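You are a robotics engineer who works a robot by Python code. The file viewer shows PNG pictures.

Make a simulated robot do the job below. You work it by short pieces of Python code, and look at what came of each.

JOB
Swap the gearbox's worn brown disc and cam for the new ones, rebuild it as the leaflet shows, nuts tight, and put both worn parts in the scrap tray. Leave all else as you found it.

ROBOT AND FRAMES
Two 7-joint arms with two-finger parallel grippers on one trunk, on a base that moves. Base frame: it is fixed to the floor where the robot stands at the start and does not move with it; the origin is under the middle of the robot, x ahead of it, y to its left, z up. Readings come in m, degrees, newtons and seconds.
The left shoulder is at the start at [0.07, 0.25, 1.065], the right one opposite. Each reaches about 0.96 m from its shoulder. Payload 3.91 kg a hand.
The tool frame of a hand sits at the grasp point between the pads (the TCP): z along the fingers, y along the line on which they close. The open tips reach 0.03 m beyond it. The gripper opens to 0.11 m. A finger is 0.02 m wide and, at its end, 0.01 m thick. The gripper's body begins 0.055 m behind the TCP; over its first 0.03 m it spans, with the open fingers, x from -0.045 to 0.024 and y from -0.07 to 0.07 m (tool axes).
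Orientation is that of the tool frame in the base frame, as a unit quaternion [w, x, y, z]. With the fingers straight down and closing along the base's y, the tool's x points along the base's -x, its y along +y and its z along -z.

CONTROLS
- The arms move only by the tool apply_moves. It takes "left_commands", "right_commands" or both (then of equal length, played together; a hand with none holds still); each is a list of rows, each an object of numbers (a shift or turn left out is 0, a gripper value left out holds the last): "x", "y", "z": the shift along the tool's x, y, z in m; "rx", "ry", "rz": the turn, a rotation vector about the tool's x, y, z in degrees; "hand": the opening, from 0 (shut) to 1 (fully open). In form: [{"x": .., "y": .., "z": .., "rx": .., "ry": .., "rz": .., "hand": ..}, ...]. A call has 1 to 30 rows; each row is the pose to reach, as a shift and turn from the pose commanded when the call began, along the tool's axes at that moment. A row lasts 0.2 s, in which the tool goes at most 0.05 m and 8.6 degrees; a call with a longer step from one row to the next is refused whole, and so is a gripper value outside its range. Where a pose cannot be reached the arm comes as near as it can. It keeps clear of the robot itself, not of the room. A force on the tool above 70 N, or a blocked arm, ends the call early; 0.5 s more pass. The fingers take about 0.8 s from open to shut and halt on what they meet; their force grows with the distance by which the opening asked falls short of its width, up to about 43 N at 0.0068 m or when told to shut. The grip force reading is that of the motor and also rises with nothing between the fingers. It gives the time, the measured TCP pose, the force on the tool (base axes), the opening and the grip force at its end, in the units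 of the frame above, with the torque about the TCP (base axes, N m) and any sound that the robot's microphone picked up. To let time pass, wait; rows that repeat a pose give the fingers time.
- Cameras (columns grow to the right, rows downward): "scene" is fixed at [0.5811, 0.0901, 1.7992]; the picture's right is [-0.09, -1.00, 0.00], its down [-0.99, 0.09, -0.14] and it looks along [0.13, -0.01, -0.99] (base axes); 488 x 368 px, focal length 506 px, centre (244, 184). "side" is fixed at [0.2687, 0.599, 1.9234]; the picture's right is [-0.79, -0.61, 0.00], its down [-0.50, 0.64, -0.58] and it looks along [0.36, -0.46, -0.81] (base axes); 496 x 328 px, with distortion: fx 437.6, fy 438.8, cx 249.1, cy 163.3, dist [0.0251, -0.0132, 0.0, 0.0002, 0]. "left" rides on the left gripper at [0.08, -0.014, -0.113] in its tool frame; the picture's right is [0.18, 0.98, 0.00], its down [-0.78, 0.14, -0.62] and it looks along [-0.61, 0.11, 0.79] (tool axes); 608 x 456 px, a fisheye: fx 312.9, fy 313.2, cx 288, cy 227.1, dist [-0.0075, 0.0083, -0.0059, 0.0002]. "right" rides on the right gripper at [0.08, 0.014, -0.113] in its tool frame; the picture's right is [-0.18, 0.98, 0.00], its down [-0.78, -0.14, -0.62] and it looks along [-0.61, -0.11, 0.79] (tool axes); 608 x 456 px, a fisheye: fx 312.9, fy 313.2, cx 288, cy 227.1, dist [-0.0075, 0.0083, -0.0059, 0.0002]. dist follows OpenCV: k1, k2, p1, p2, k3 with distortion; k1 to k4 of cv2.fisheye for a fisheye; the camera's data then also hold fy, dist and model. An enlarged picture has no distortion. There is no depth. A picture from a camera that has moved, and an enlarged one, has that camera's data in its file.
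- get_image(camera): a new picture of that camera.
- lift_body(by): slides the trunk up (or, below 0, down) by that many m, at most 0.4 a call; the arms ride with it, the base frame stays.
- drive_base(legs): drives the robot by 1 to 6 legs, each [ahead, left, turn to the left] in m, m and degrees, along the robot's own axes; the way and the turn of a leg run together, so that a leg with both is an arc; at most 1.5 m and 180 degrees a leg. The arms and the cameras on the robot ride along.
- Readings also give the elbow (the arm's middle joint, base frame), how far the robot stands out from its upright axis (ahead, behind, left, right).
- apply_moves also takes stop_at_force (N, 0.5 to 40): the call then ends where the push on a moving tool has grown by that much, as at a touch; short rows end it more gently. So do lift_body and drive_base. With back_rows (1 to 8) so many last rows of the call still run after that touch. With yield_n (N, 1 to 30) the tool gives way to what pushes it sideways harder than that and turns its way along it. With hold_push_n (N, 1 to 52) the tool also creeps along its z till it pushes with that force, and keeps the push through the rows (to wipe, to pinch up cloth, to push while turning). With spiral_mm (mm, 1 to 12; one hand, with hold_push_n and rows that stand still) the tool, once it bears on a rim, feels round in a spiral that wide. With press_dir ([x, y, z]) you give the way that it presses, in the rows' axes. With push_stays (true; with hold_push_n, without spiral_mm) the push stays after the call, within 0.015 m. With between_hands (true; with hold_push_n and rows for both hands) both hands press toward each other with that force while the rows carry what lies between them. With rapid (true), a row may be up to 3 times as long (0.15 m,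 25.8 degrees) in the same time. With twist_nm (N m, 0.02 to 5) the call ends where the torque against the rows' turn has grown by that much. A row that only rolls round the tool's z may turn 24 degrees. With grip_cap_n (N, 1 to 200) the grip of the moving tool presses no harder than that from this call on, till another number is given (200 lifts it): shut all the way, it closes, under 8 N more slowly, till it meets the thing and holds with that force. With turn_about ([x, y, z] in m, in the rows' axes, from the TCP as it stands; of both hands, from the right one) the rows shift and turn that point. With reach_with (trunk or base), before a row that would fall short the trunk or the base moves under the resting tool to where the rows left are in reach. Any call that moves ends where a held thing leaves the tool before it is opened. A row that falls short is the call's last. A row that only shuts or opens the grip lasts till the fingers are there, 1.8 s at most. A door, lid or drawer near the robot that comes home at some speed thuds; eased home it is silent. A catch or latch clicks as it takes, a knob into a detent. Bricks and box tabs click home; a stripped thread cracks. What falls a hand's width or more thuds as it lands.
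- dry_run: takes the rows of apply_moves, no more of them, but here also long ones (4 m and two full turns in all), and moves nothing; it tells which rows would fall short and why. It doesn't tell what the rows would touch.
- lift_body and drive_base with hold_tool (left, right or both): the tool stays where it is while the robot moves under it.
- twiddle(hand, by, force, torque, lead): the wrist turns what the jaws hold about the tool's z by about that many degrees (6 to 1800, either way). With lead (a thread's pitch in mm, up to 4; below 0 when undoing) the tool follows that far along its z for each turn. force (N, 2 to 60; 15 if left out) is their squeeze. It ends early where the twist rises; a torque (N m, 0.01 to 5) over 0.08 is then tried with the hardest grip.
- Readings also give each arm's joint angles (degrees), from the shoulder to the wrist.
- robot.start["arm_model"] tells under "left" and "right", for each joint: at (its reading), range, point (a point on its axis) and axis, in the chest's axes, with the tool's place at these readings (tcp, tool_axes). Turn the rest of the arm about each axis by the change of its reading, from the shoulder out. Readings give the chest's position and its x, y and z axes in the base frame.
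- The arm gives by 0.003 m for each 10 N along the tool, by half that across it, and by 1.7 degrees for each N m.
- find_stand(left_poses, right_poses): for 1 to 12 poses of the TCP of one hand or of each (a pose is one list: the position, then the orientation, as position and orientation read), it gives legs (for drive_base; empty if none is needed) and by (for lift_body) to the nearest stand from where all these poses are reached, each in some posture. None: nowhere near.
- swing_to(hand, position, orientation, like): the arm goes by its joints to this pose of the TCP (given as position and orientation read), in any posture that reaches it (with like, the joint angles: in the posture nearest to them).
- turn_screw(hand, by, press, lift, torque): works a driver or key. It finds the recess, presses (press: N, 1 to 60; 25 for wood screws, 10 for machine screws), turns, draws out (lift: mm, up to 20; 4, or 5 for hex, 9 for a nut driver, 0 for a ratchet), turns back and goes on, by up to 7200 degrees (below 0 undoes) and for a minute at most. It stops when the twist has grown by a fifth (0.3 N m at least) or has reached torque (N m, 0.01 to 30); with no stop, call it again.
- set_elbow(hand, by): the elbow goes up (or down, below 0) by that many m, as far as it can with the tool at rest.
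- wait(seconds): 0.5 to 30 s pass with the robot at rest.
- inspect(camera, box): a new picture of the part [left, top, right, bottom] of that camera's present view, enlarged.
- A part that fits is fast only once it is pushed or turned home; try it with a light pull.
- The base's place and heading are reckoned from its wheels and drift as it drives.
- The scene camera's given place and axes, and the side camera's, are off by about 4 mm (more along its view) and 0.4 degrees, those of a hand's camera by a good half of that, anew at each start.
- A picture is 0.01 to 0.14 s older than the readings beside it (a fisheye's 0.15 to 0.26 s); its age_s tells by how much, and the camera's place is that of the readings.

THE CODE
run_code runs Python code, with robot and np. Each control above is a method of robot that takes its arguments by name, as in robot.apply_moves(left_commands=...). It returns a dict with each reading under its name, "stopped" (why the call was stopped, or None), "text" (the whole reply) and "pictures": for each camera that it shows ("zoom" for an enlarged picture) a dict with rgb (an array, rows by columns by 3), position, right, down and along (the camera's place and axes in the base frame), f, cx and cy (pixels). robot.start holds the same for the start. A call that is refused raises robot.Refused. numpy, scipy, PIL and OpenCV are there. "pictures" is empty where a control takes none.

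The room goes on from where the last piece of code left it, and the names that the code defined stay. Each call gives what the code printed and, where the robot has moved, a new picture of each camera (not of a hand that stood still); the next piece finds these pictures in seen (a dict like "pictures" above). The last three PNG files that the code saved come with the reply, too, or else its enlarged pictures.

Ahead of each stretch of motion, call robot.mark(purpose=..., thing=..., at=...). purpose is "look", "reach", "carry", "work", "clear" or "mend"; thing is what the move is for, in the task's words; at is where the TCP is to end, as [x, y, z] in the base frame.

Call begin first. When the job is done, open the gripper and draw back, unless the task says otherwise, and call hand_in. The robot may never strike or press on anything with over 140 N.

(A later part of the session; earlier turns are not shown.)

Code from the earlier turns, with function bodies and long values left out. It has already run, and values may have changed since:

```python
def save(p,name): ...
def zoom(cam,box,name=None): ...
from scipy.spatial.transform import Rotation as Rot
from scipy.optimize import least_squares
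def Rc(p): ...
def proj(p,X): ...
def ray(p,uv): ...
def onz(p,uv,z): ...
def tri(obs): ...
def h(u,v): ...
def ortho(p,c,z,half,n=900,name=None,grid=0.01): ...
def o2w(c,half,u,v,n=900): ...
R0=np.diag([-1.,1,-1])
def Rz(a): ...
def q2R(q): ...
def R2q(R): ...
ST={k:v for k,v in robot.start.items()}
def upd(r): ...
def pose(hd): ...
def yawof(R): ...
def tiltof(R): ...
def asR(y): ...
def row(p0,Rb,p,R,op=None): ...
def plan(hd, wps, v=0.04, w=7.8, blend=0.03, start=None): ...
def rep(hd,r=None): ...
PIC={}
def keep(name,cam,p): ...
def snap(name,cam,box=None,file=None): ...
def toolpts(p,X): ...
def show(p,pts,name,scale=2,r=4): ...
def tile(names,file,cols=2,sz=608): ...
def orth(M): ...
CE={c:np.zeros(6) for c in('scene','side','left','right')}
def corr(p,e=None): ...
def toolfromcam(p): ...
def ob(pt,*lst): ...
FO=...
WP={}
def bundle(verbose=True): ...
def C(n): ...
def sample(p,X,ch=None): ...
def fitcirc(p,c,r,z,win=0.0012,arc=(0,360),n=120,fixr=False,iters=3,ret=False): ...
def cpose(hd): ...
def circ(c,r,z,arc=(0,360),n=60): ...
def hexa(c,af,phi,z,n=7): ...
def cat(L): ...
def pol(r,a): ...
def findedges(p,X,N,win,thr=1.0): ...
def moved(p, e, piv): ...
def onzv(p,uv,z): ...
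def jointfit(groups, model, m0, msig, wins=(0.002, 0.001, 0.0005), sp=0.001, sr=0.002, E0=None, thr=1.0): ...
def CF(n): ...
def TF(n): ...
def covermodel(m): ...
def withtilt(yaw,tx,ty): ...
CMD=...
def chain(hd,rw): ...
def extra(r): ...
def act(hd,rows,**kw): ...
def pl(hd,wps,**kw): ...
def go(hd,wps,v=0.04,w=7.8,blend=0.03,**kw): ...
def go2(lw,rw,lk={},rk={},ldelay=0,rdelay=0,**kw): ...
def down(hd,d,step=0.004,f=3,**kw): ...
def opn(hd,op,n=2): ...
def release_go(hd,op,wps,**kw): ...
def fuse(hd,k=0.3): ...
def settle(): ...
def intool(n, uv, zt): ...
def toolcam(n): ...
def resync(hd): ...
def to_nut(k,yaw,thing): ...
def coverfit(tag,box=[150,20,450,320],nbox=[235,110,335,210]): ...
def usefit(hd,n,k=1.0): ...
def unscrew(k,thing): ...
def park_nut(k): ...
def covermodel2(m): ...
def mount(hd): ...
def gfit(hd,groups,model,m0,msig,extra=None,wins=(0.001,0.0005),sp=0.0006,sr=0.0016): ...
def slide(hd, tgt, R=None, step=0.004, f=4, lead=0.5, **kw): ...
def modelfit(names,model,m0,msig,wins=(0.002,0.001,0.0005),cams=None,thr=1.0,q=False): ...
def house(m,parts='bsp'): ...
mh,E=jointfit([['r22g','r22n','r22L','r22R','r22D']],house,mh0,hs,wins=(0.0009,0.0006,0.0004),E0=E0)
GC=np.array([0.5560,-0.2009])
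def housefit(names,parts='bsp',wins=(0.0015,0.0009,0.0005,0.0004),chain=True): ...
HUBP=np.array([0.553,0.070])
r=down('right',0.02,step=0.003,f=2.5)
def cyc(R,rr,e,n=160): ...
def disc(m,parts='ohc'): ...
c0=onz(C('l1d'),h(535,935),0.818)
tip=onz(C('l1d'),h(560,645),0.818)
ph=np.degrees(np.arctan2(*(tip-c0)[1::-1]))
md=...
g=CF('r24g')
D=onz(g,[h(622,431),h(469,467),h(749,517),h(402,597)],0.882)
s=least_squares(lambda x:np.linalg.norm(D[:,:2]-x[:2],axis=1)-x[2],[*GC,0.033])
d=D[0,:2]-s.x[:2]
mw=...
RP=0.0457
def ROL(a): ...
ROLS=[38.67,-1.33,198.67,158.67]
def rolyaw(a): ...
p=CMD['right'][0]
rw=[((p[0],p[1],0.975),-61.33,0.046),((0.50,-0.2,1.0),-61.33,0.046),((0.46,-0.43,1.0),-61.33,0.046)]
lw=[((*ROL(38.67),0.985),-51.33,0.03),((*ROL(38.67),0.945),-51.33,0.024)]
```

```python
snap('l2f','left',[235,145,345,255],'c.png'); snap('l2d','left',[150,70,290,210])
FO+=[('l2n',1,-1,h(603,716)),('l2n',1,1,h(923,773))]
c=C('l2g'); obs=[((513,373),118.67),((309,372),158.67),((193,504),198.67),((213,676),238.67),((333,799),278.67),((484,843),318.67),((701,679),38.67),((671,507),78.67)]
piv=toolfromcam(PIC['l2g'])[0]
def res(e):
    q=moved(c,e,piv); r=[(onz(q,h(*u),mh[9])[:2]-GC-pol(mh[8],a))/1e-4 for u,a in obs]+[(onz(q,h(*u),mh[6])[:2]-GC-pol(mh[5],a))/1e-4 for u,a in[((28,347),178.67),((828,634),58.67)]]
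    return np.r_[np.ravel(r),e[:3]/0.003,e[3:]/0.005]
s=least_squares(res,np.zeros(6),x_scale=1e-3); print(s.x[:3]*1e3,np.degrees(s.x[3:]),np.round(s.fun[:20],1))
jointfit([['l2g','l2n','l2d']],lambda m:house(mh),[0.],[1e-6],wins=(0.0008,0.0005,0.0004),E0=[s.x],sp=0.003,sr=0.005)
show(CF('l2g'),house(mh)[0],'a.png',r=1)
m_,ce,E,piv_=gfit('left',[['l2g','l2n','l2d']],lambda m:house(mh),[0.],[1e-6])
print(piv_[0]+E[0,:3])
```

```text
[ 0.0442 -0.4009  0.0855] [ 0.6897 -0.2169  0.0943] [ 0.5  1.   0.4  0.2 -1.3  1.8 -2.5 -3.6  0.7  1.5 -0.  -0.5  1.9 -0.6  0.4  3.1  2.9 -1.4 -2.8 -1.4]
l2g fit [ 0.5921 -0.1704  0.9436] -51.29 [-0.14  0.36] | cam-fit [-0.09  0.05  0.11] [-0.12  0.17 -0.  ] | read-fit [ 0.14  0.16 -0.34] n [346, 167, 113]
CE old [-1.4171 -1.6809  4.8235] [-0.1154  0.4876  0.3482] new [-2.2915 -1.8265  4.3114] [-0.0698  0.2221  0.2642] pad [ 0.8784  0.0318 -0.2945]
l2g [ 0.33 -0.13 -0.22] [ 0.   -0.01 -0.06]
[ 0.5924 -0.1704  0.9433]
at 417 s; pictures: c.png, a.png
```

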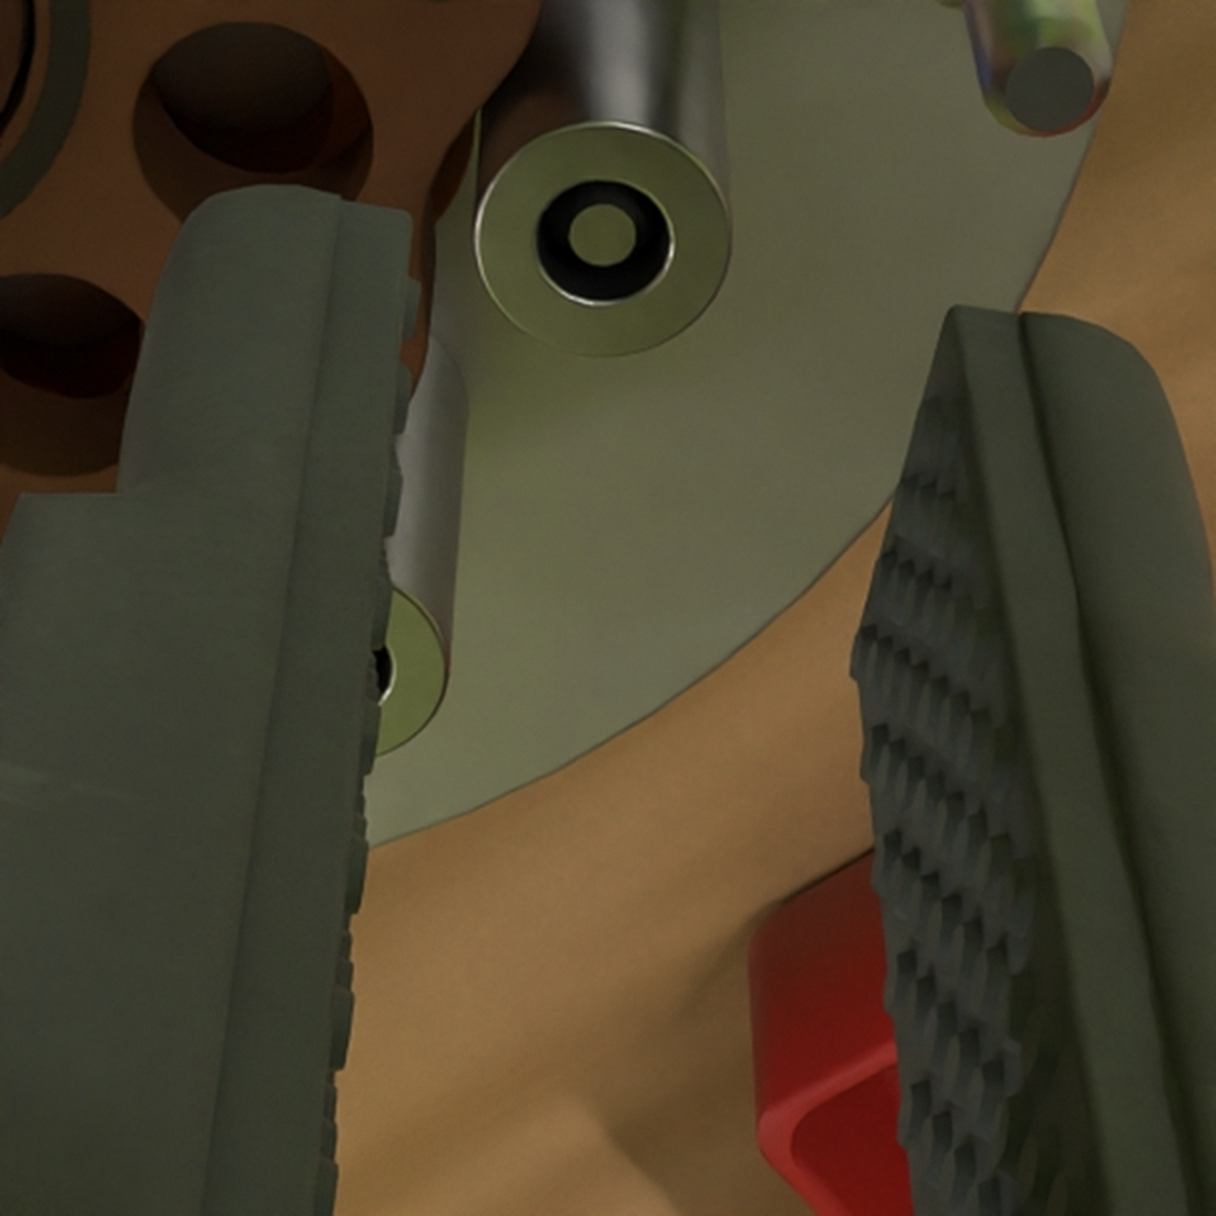

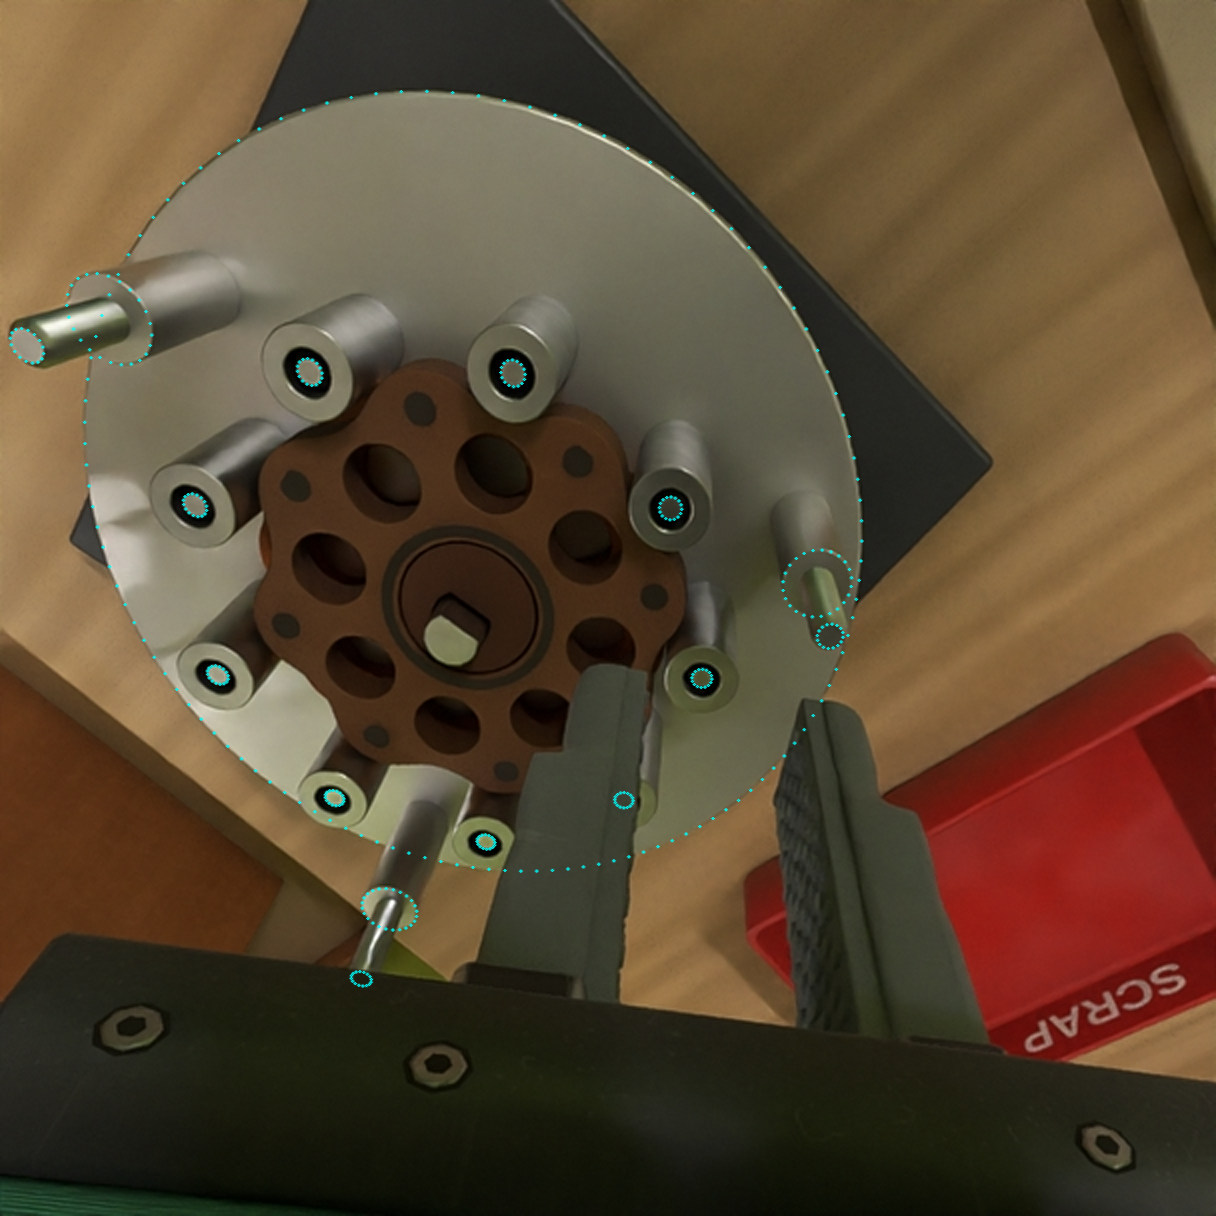

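```python
CE['left']=ce.copy()
G_=[['r22g','r22n','r22L','r22R','r22D'],['r23g','r23n'],['r24g','r24n'],['l2g','l2n','l2d','l2f']]
E0=[PIC[g[0]]['E'] for g in G_[:3]]+[E[0]]
hs2=np.array([5e-5,5e-5,.1,3e-4,5e-4,3e-4,5e-4,2e-4,5e-4,1e-3,2e-4,1e-3,3e-4])
mh,E=jointfit(G_,house,mh,hs2,wins=(0.0006,0.0004,0.0003),E0=E0,sp=0.0007,sr=0.0017); print(mh)
mw=modelfit(['l2d','l2g','r24n'],lambda m:disc(np.r_[m[:4],md[4:]*m[4]]),[*mw,1.0],[.001,.001,.002,2,.01],wins=(0.0008,0.0005,0.0003),thr=0.5)
print(mw[:2]-mh[:2])
rol=modelfit(['l2f'],lambda m:cat([circ(m[:2],m[2],mh[9]+m[4],n=60),circ(m[:2],m[3],mh[9]+m[4],n=40)]),[*ROL(38.67),0.0069,0.0035,0],[1e-3,1e-3,5e-4,5e-4,3e-4],wins=(0.0006,0.0004))
ortho(CF('l2d'),GC,mw[2],0.02,name='a.png')
usefit('left','l2g')
slide('left',(*rol[:2],0.9137),lead=0.5,step=0.005,f=4)
settle(); snap('l3g','left',[120,20,420,320]); snap('l3f','left',[235,145,345,255],'b.png'); housefit(['l3g','l3f'])
t=toolcam('l3f'); print(fitcirc(t,(0,0),0.0069,mh[9]-TF('l3g')[0][2],win=0.0015))
```

```text
r22g fit [ 0.5556 -0.2006  0.9619] -61.35 [-0.22  0.12] | cam-fit [ 0.36  1.33 -0.4 ] [ 0.19  0.02 -0.08] | read-fit [-0.35 -0.95 -0.28] n [353, 200, 91, 92, 89]
r23g fit [ 0.5562 -0.2003  0.9257] -61.37 [-0.03 -0.04] | cam-fit [0.25 0.16 0.24] [-0.03 -0.04 -0.01] | read-fit [-0.52  0.19 -0.55] n [302, 135]
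r24g fit [ 0.556  -0.2004  0.9611] -61.35 [-0.05 -0.03] | cam-fit [-0.09 -0.17  0.28] [ 0.01 -0.12  0.02] | read-fit [-0.35 -0.45 -0.59] n [314, 177]
l2g fit [ 0.5925 -0.1704  0.9431] -51.37 [-0.37  0.15] | cam-fit [-0.54  0.12  0.61] [ 0.1  -0.06  0.07] | read-fit [-0.31  0.24  0.16] n [342, 163, 113, 60]
[  0.556   -0.2009 -61.3187   0.077    0.8585   0.0653   0.9144   0.002    0.0455   0.8897   0.0018   0.8923   0.0058]
  fit [ 0.5558 -0.1987  0.8819 98.6762  0.9959] n 1094 inl 950
[-0.0002  0.0022]
  fit [ 0.5919 -0.1726  0.0068  0.0035  0.    ] n 100 inl 87
l t=418.9 p=[ 0.591  -0.1719  0.9143] yaw=-51.34 tilt=[-0.41  0.2 ] F=[0.5, -0.5, 0.1] T=[-0.02, -0.01, -0.01] op=0.0234 g=0.1 stop=None
   est [ 0.5918 -0.1724  0.9138] meas-chain mm [-0.4  0.6  0.3] deg [0.17 0.29 0.04]
l3g fit [ 0.5916 -0.1729  0.9142] -51.33 [-0.38  0.17] | cam-fit [0.43 0.92 0.03] [ 0.08 -0.03  0.09] | read-fit [-0.51  1.18  0.43] n [287, 68]
(array([0.0003, 0.0006]), 0.006791265956171166, 0.03429269671110461)
at 419 s; pictures: scene, left, side, a.png, b.png
```

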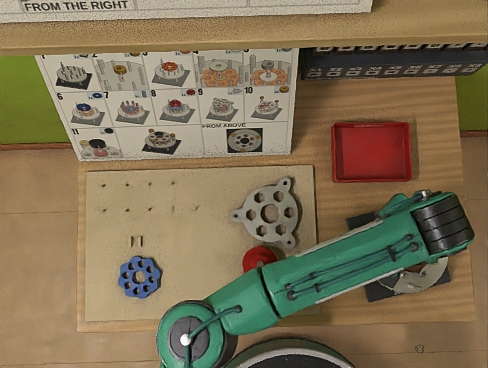

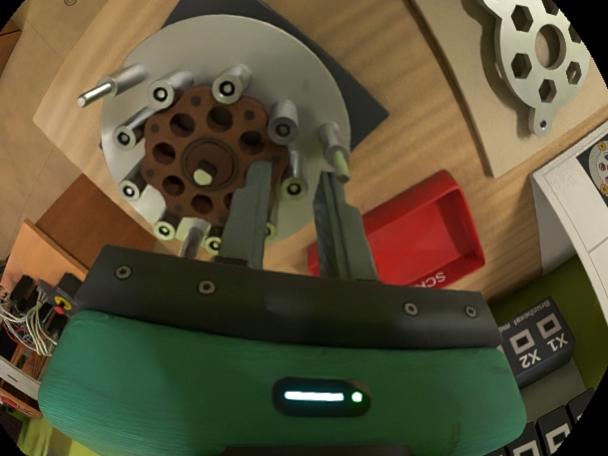

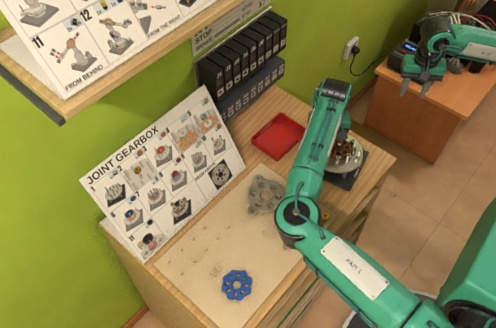

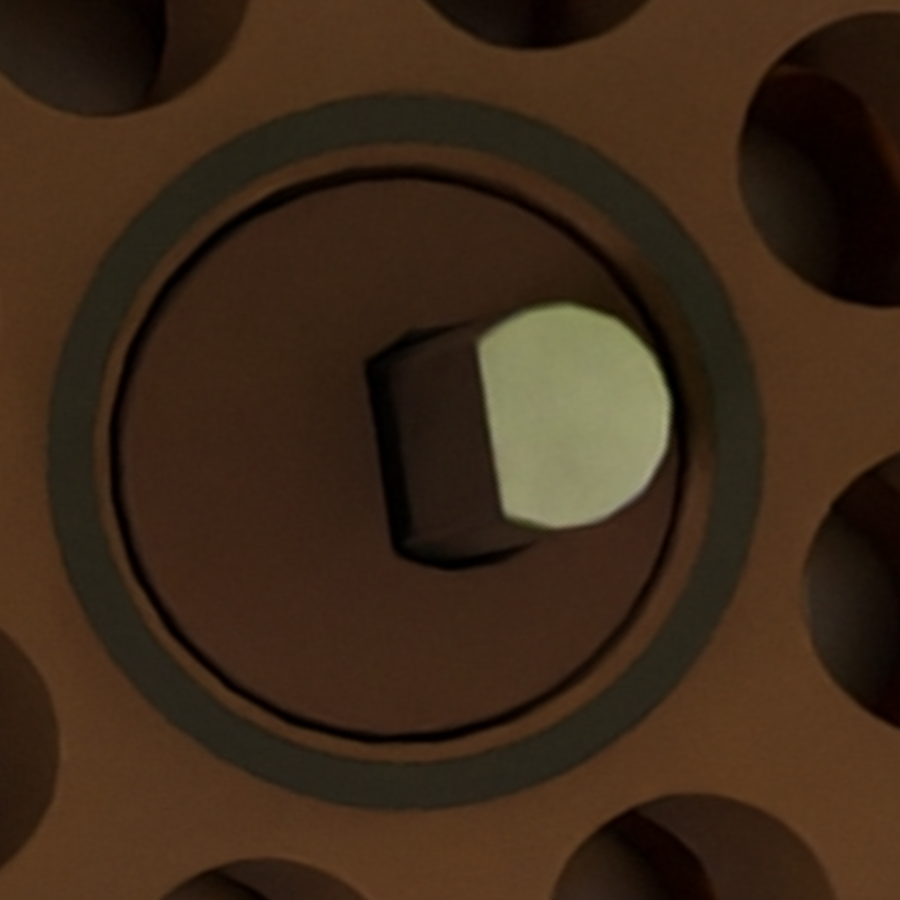

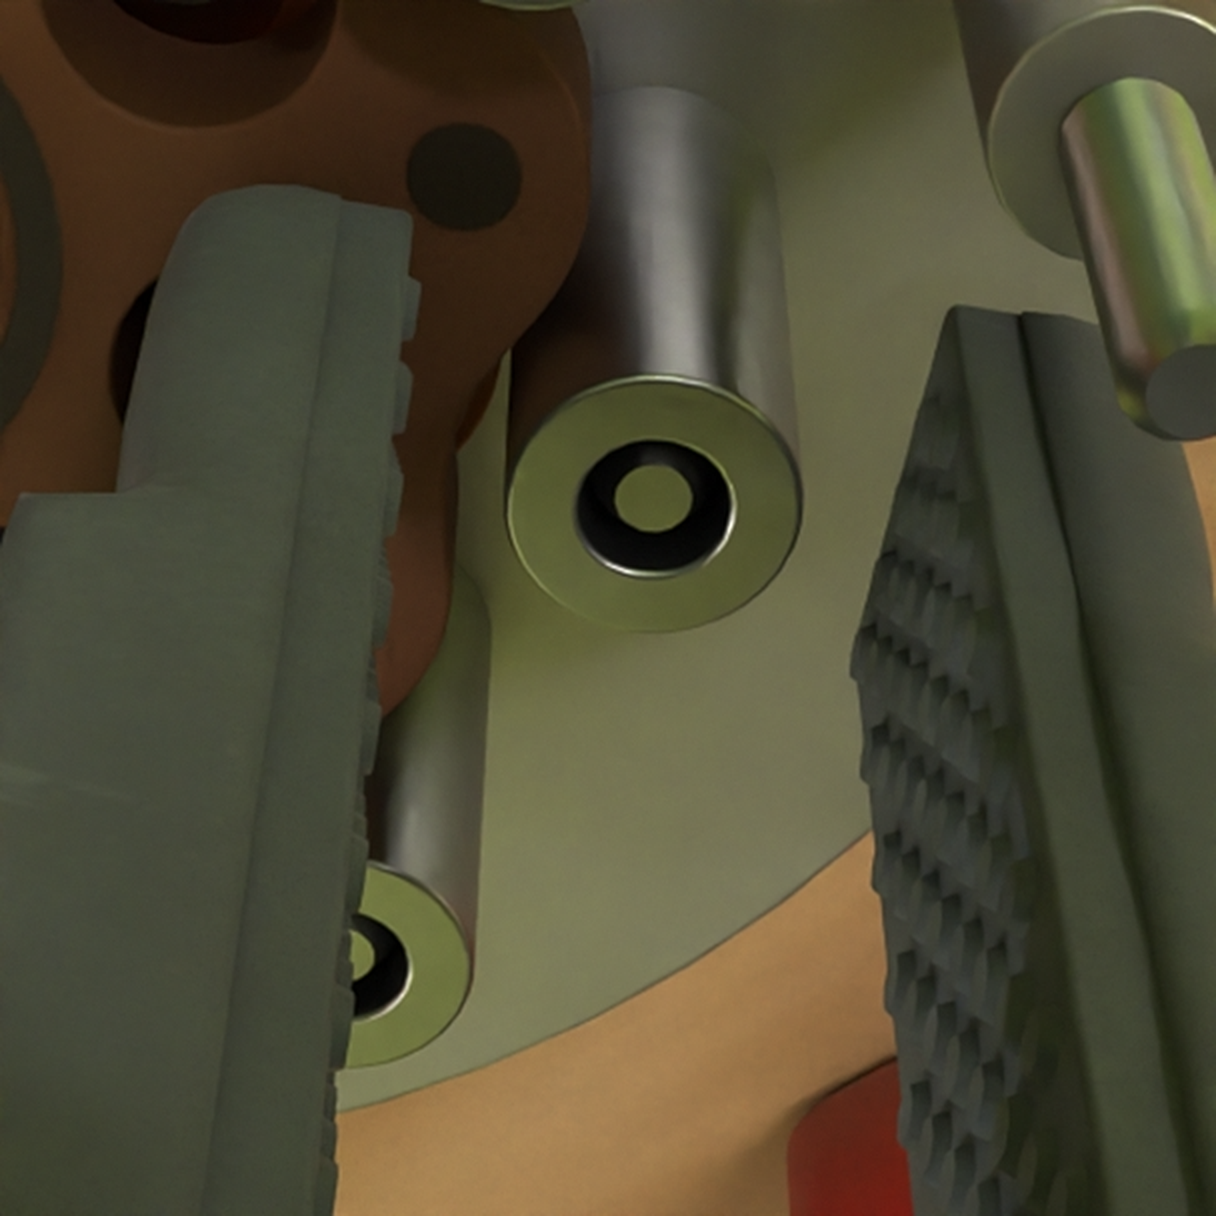

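```python
usefit('left','l3g')
act('left',[dict(y=0.0005,hand=0.0)],grip_cap_n=18)
snap('l4f','left',[235,145,345,255]); t=toolcam('l4f'); print('held',fitcirc(t,(0,0),0.0068,-0.0245,win=0.0012))
PEG={i:WP[f'peg{i}'][:2].copy() for i in range(9)}
def lift_roller_to(i,yaw):
    p,R=CMD['left']; y=yawof(R); q=PEG[i]
    robot.mark(purpose='carry',thing='roller to a peg of the mat',at=[*q,0.864])
    r=slide('left',p+[0,0,0.033],f=8,step=0.005); assert not r['stopped']
    p=CMD['left'][0]
    go('left',[((p[0],p[1],0.995),y),((q[0]*.9+p[0]*.1,q[1]*.85+p[1]*.15,0.975),yaw),((*q,0.93),yaw),((*q,0.895),yaw)],blend=0.018)
    settle()
lift_roller_to(8,-51.33)
snap('l5g','left',[170,20,450,300],'a.png'); snap('l5f','left',[235,95,365,225],'b.png');
```

```text
l t=420.7 p=[ 0.5924 -0.1728  0.915 ] yaw=-51.44 tilt=[-0.21  0.1 ] F=[0.6, 0.2, 0.0] T=[0.04, 0.0, -0.04] op=0.0128 g=14.6 stop=None
   est [ 0.592  -0.1726  0.914 ] meas-chain mm [ 0.  -0.3 -0.4] deg [-0.08  0.07 -0.08]
held (array([0.0006, 0.    ]), 0.006746884902929417, 0.10046263237002956)
l t=422.6 p=[ 0.5912 -0.1722  0.9471] yaw=-51.18 tilt=[-0.25 -0.26] F=[-0.7, 0.0, 0.3] T=[-0.01, 0.05, -0.01] op=0.0124 g=15.0 stop=None
   est [ 0.5917 -0.1727  0.947 ] meas-chain mm [-1.2 -0.1  0. ] deg [-0.35  0.01  0.04]
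l t=425.7 p=[0.67   0.1814 0.8947] yaw=-51.34 tilt=[-0.21  0.36] F=[0.3, 0.1, 0.1] T=[0.0, -0.03, 0.0] op=0.0124 g=15.1 stop=None
   est [0.671  0.1812 0.8948] meas-chain mm [-1.3 -0.1 -0.6] deg [0.31 0.12 0.05]
at 426 s; pictures: scene, left, side, a.png, b.png
```

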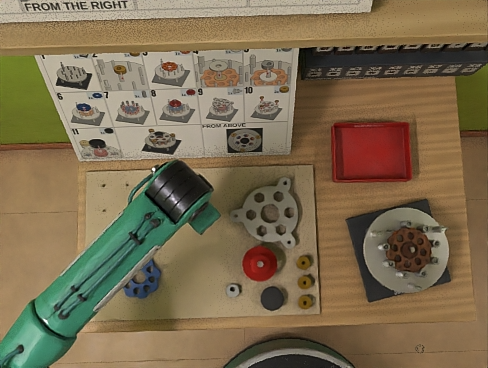

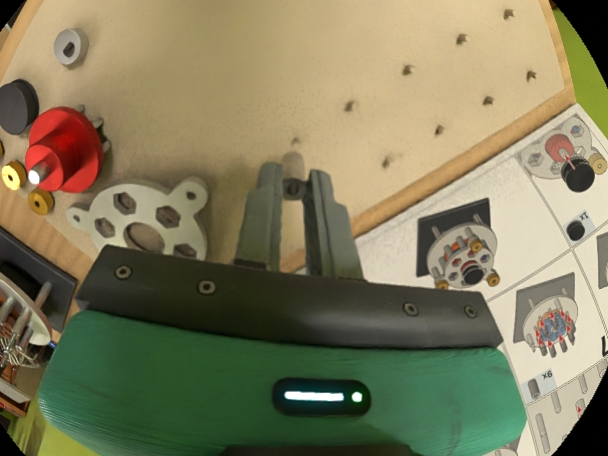

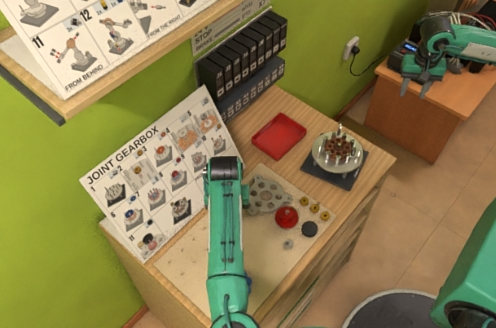

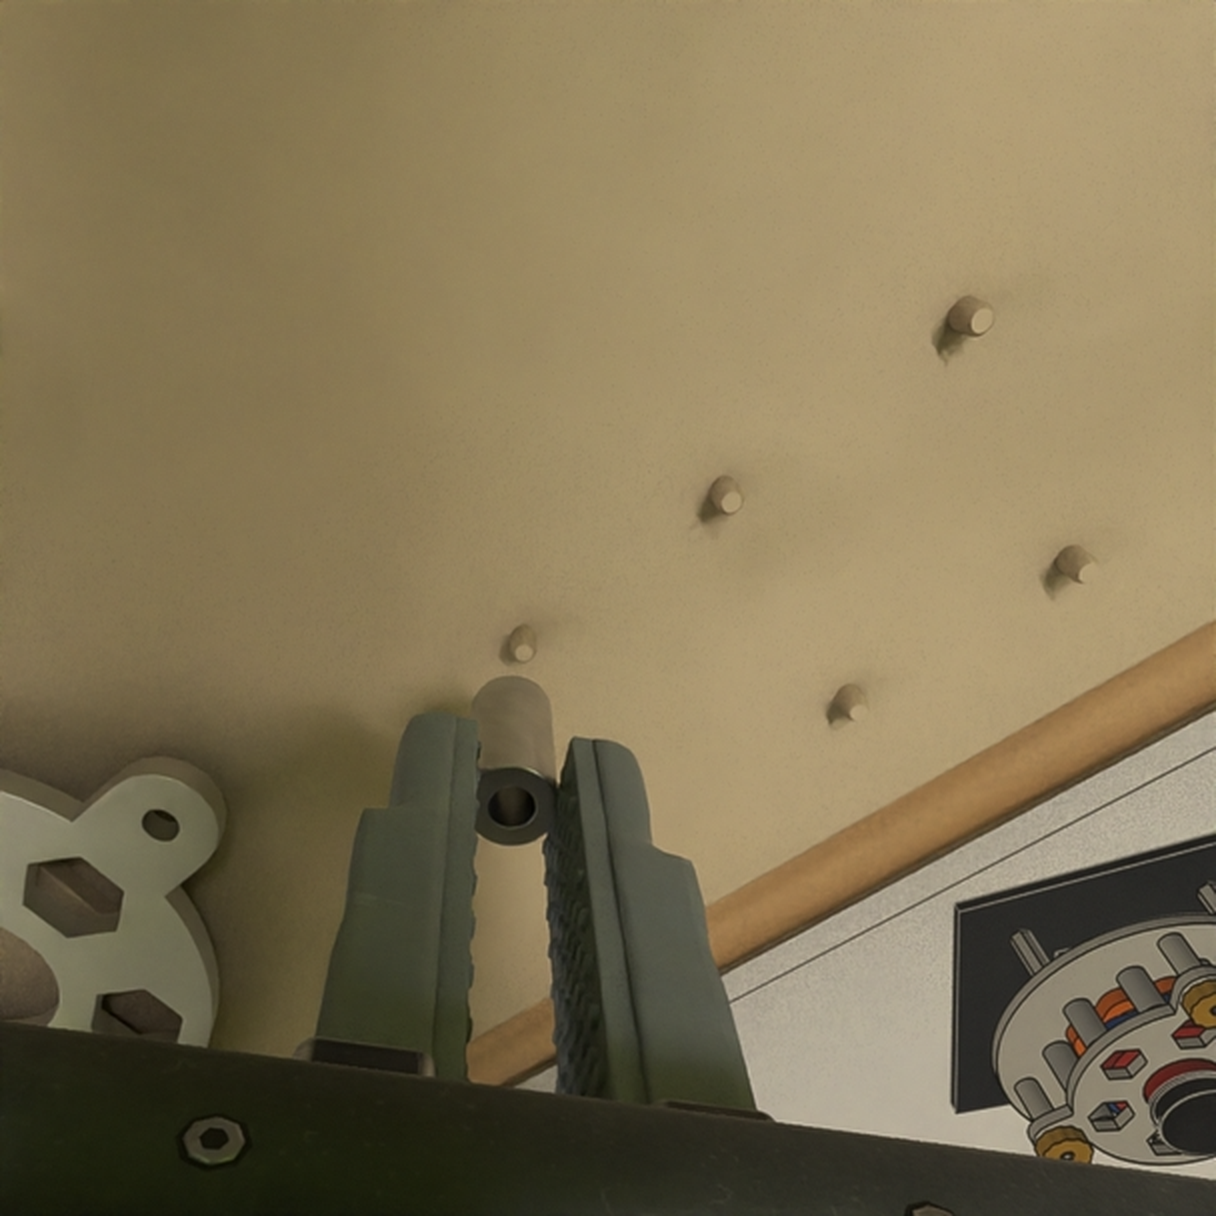

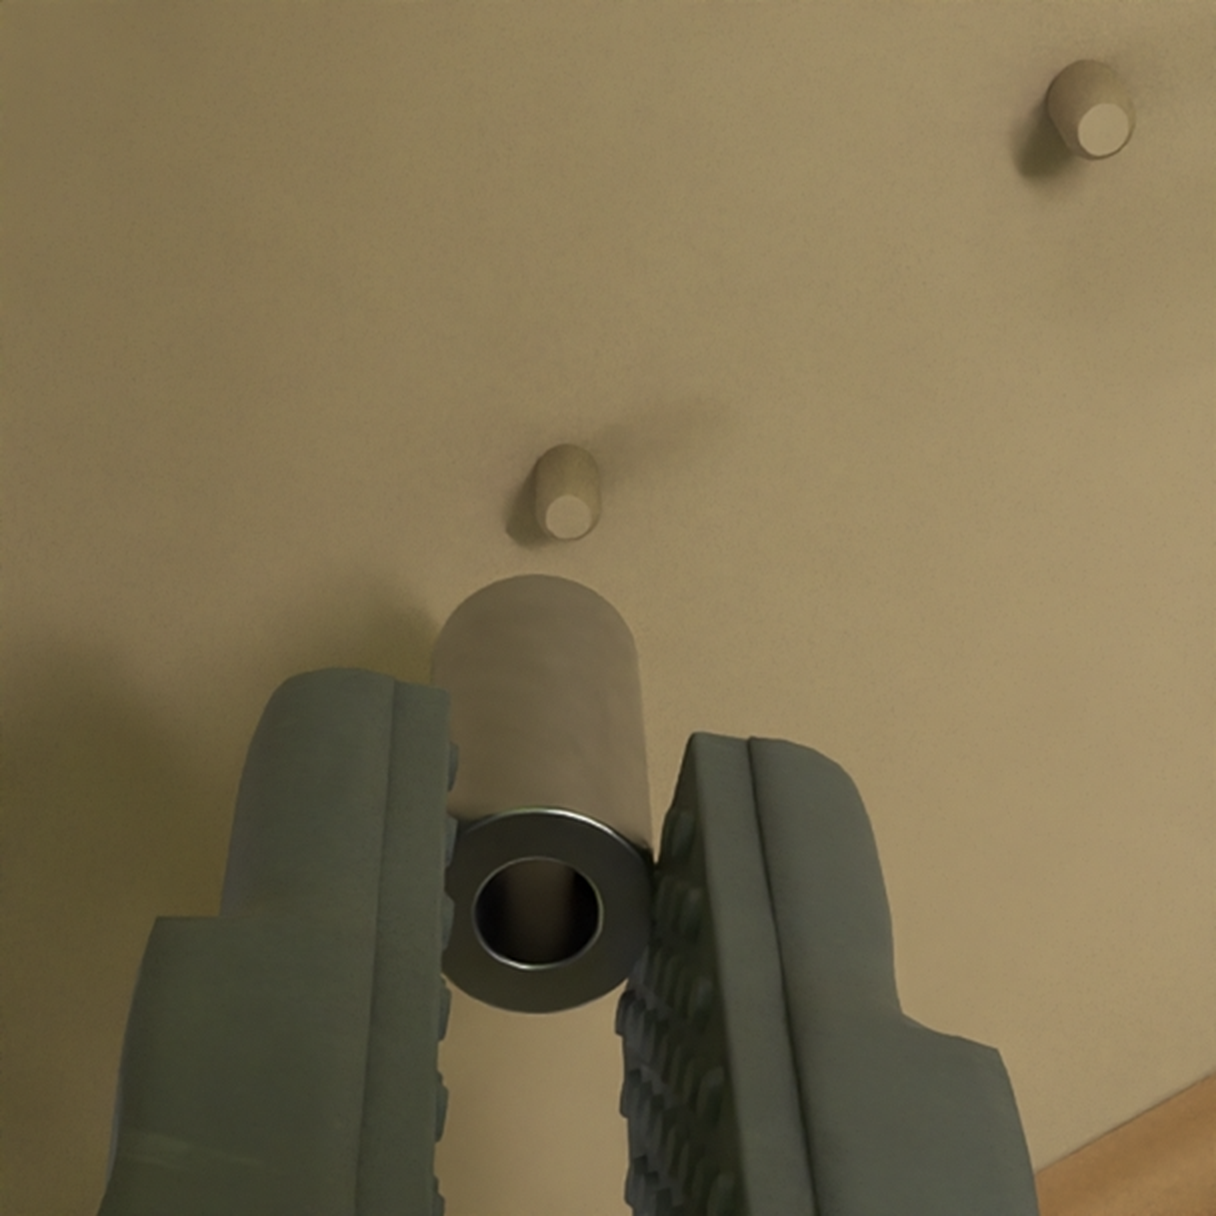

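```python
def here(n):
    # picture's camera placed by the best estimate of the tool's present pose
    hd=PIC[n]['cam']; tp,tR=toolfromcam(PIC[n]); Rm=orth(tR+PIC[n]['tR']+CMD[hd][1]*0.7)
    PIC[n]['piv']=tp; PIC[n]['E']=np.r_[CMD[hd][0]-tp,Rot.from_matrix(Rm@tR.T).as_rotvec()]; return CF(n)
g=here('l5g'); f=here('l5f')
uvs={8:(524,652),7:(731,501),6:(982,321),3:(857,712),2:(1087,573)}
for z in(0.814,0.816,0.818):
    P={i:onz(g,h(*u),z) for i,u in uvs.items()}; print(z,P[8],np.linalg.norm(P[8]-P[7]),np.linalg.norm(P[6]-P[7]),np.linalg.norm(P[3]-P[7]),np.linalg.norm(P[2]-P[6]))
def pegmodel(m):
    x,y,z,a,r=m; L=[]
    for i in range(9):
        k,rw=(8-i,0) if i>=4 else (4-i,1)
        L.append(circ(np.array([x,y])+pol(0.045*k,a)+pol(0.05*rw,a-90),r,z,n=16))
    return cat(L)
P={i:onz(g,h(*u),0.816) for i,u in uvs.items()}; d=P[6]-P[8]
mp=modelfit(['l5g','l5f'],pegmodel,[*P[8][:2],0.816,np.degrees(np.arctan2(d[1],d[0])),0.0016],[.002,.002,.003,2,.0003],wins=(0.0008,0.0005,0.0003),thr=0.5)
def heldroller(n):
    t=toolcam(n)
    a=modelfit(None,lambda m:cat([circ(m[:2],0.0035,m[2],n=40),circ(m[:2],0.00685,m[2],(-50,50),12)]),[0.0004,0,-0.0245],[.002,.001,.0008],wins=(0.0012,0.0006,0.0003),cams=[t],q=True)
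    b=modelfit(None,lambda m:circ(m[:2],0.00695,a[2]-0.031,(105,255),40),a[:2],[.002,.001],wins=(0.0012,0.0006,0.0003),cams=[t],thr=0.3,q=True)
    print('roller top',a*1e3,'foot',b*1e3); return a,b
a,b=heldroller('l5f')
show(f,pegmodel(mp)[0],'a.png',r=1)
print(CMD['left'][0],tiltof(TF('l5f')[1]))
```

```text
0.814 [0.6726 0.1834 0.814 ] 0.04505497574373417 0.045133703394949036 0.05016639487011926 0.050029689370137055
0.816 [0.6719 0.1839 0.816 ] 0.0445809752586731 0.044658874656310014 0.049638619744072084 0.04950335245312735
0.818 [0.6713 0.1844 0.818 ] 0.044106974773612015 0.044184045917671 0.049110844618025014 0.04897701553611776
  fit [ 0.6724  0.1834  0.8147 86.6597  0.0017] n 111 inl 99
roller top [  0.0778  -0.1531 -23.7524] foot [ 0.234  -0.0683]
[0.671  0.1812 0.8948] [-0.1004  0.2398]
at 426 s; pictures: a.png
```

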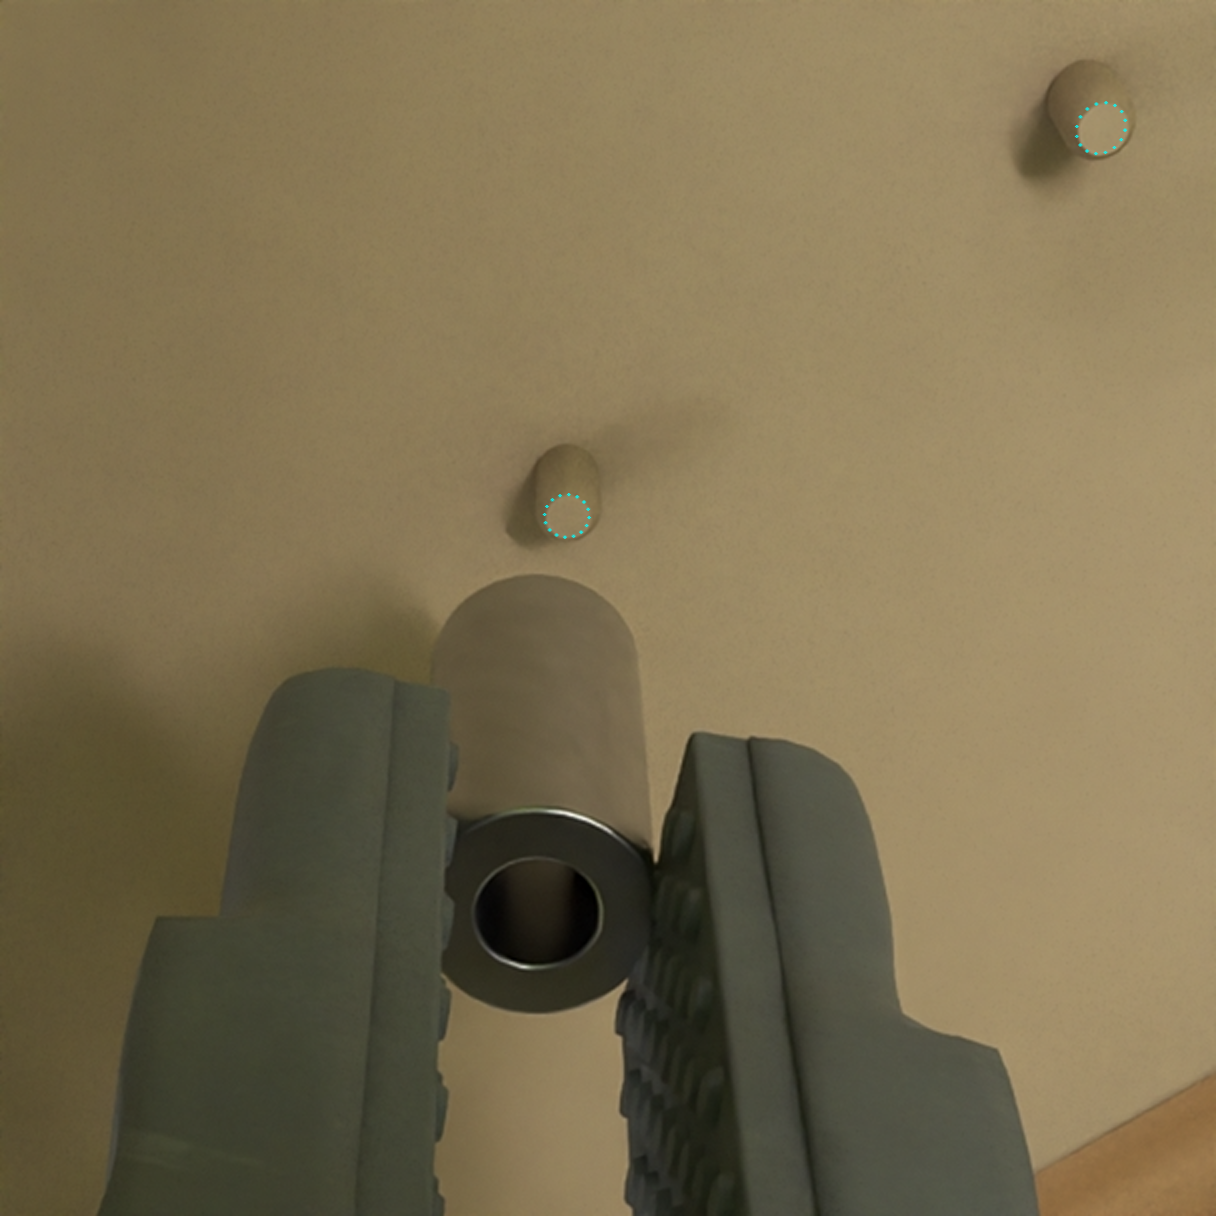

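```python
for i in range(9):
    k,rw=(8-i,0) if i>=4 else (4-i,1); PEG[i]=mp[:2]+pol(0.045*k,mp[3])+pol(0.05*rw,mp[3]-90)
def tcp_for(xy,off,R): return np.array(xy)-(R@R0@np.array(off))[:2]
ROLL={}
def seat_on_peg(i,tag,a,b):
    xy=tcp_for(PEG[i],[*b,a[2]-0.031],TF(tag+'f')[1]); zc=0.808-(a[2]-0.031)
    slide('left',(*xy,zc+0.012),lead=0.7,step=0.007,f=None)
    r=slide('left',(*xy,zc-0.004),step=0.003,f=3); print('expected',zc)
    ROLL[i]=[CMD['left'][0].copy(),yawof(CMD['left'][1])]; return r
seat_on_peg(8,'l5',a,b)
snap('l6f','left',[235,95,365,225],'a.png');
```

```text
l t=427.1 p=[0.6723 0.1835 0.8756] yaw=-51.34 tilt=[-0.26  0.25] F=[0.9, 0.6, 0.5] T=[-0.02, 0.01, 0.03] op=0.0124 g=14.9 stop=None
   est [0.6724 0.1835 0.8747] meas-chain mm [ 0.1  0.6 -0.2] deg [0.17 0.13 0.06]
l t=428.8 p=[0.6728 0.1843 0.8642] yaw=-51.34 tilt=[-0.21  0.36] F=[0.8, -0.5, -0.3] T=[-0.01, 0.03, 0.02] op=0.0124 g=14.5 stop=stopped in row 6 (left hand): the force on the tool changed by as much as was asked; the commanded pose now lies on the row's line, as far along as the tool got
  > stopped in row 6 (left hand): the force on the tool changed by as much as was asked; the commanded pose now lies on the row's line, as far along as the tool got
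   est [0.672  0.1837 0.8641] meas-chain mm [-0.4  0.3  5.3] deg [0.1  0.12 0.02]
expected 0.8627524435724766
at 429 s; pictures: scene, left, side, a.png
```

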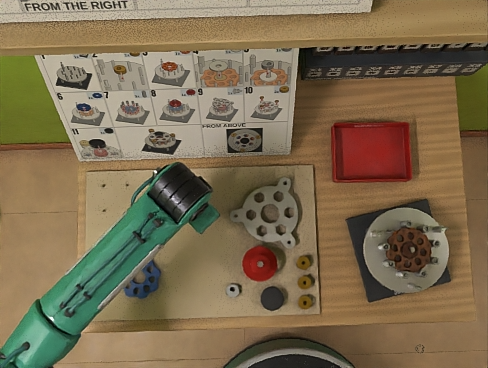

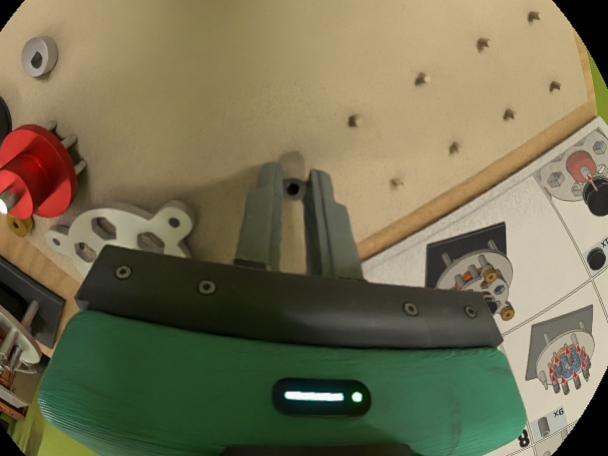

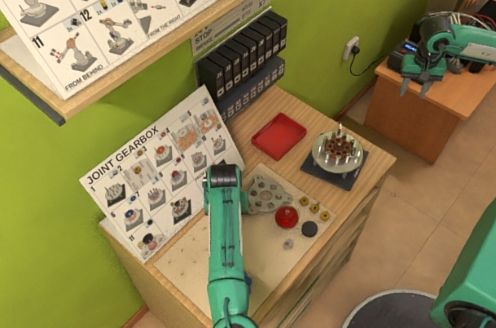

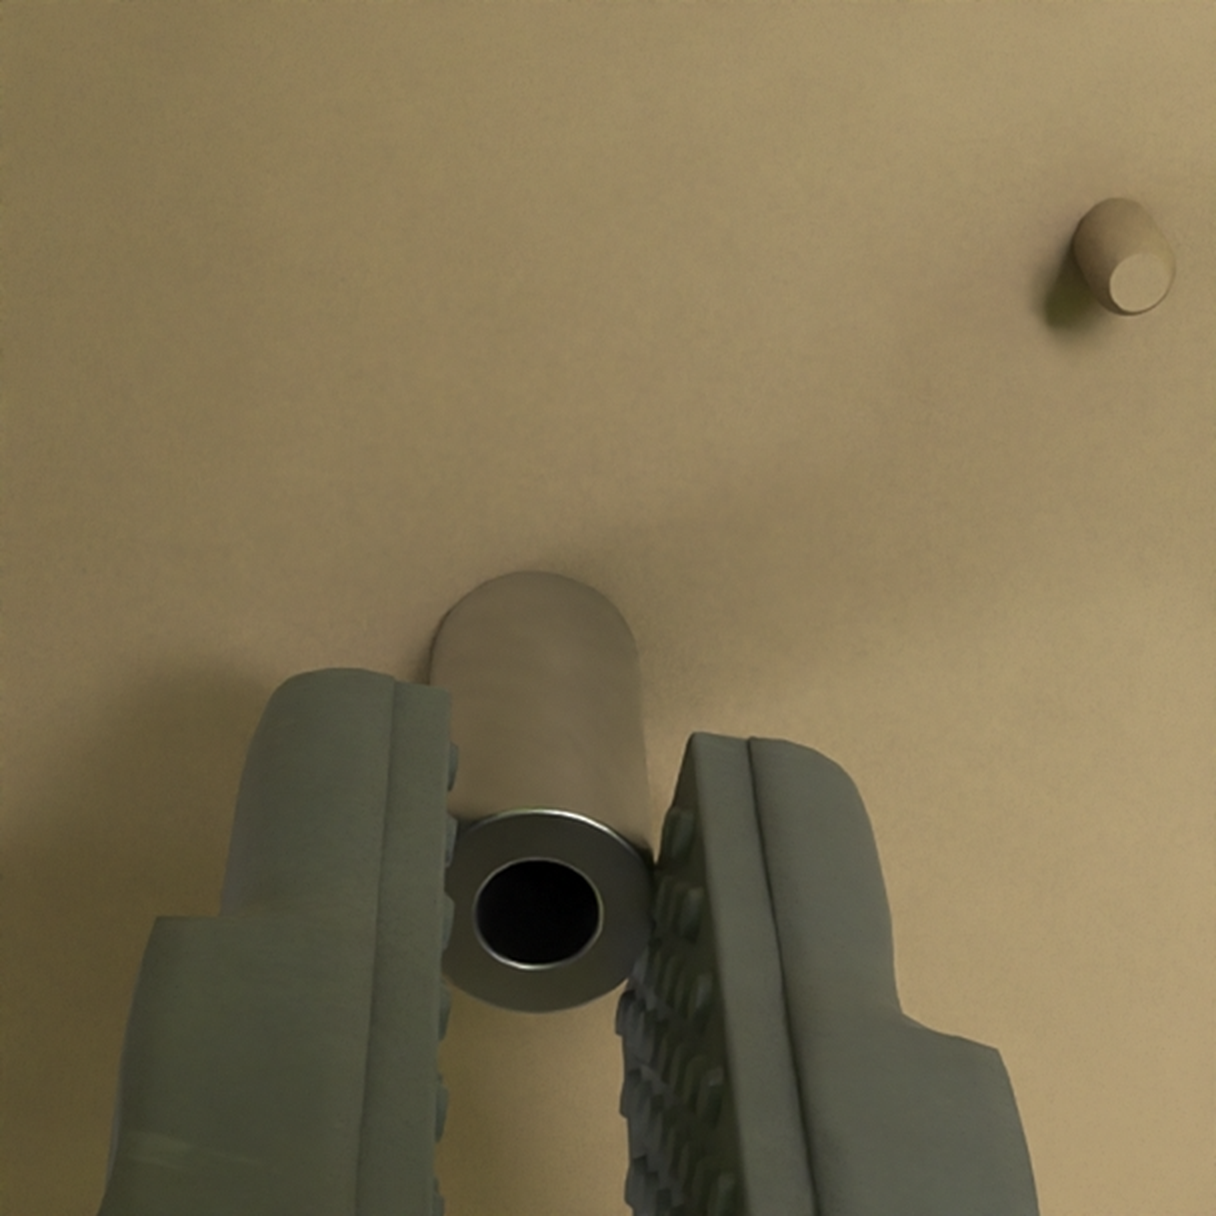

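```python
GC=mh[:2].copy(); RP=mh[8]
def gbox(hd,half=0.085,c=None,z=0.885):
    p=dict(robot.get_image(camera=hd)['pictures'][hd]); p['cam']=hd; c=GC if c is None else c
    uv=proj(corr(p),circ(c,half,z,n=24)[0]); uv[:,0]=uv[:,0].clip(0,607); uv[:,1]=uv[:,1].clip(0,300)
    return [int(uv[:,0].min()),int(uv[:,1].min()),int(uv[:,0].max()),int(uv[:,1].max())]
def look_house(hd,tag,file='a.png',fbox=[235,115,355,235],ffile='b.png'):
    snap(tag+'g',hd,gbox(hd,0.072)); snap(tag+'d',hd,gbox(hd,0.045)); snap(tag+'f',hd,fbox,ffile)
    housefit([tag+'g',tag+'d',tag+'f']); 
    if file: show(CF(tag+'g'),house(mh)[0],file,r=1)
def to_roller(a,thing):
    p,R=CMD['left']; y=yawof(R); q=ROL(a); yaw=rolyaw(a)
    robot.mark(purpose='clear',thing='roller on its peg',at=[p[0],p[1],0.89])
    act('left',[dict(hand=0.024/0.11)])
    robot.mark(purpose='reach',thing=thing,at=[*q,0.914])
    go('left',[((p[0],p[1],0.915),y,0.024),((p[0]*.25+q[0]*.75,-0.07,0.975),y*.2+yaw*.8,0.024),((*q,0.975),yaw,0.023),((*q,0.937),yaw,0.022)],blend=0.018)
    settle()
def grip_roller(a,tag):
    m=modelfit([tag+'f'],lambda m:cat([circ(m[:2],0.00685,mh[9]+3e-4,n=60),circ(m[:2],0.0035,mh[9]+3e-4,n=40)]),ROL(a),[1e-3,1e-3],wins=(0.0009,0.0005,0.0003))
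    usefit('left',tag+'g')
    r=slide('left',(*m,0.9137),R=rolyaw(a),lead=0.6,step=0.005,f=4); assert not r['stopped']
    act('left',[dict(hand=0.0)],grip_cap_n=18); assert 0.011<ST['left_opening']<0.0145
to_roller(-1.33,'second roller'); look_house('left','l7')
```

```text
l t=429.4 p=[0.6728 0.1844 0.8643] yaw=-51.44 tilt=[-0.26  0.25] F=[-0.7, 0.5, -0.1] T=[-0.03, 0.02, -0.03] op=0.0244 g=0.0 stop=None
   est [0.672  0.1837 0.8641] meas-chain mm [0.  0.1 0.1] deg [ 0.04  0.13 -0.04]
l t=433.1 p=[ 0.6021 -0.2011  0.9372] yaw=-90.97 tilt=[ 0.32 -0.  ] F=[0.2, 0.0, 0.2] T=[-0.01, -0.01, 0.04] op=0.0222 g=0.1 stop=None
   est [ 0.6017 -0.202   0.9369] meas-chain mm [ 0.6 -0.1 -0.3] deg [-0.02 -0.38  0.31]
l7g fit [ 0.6013 -0.2016  0.9375] -91.04 [ 0.56 -0.04] | cam-fit [ 0.81 -1.2  -1.31] [-0.    0.14 -0.01] | read-fit [ 0.75  0.53 -0.26] n [327, 138, 61]
at 434 s; pictures: scene, left, side, b.png, a.png
```

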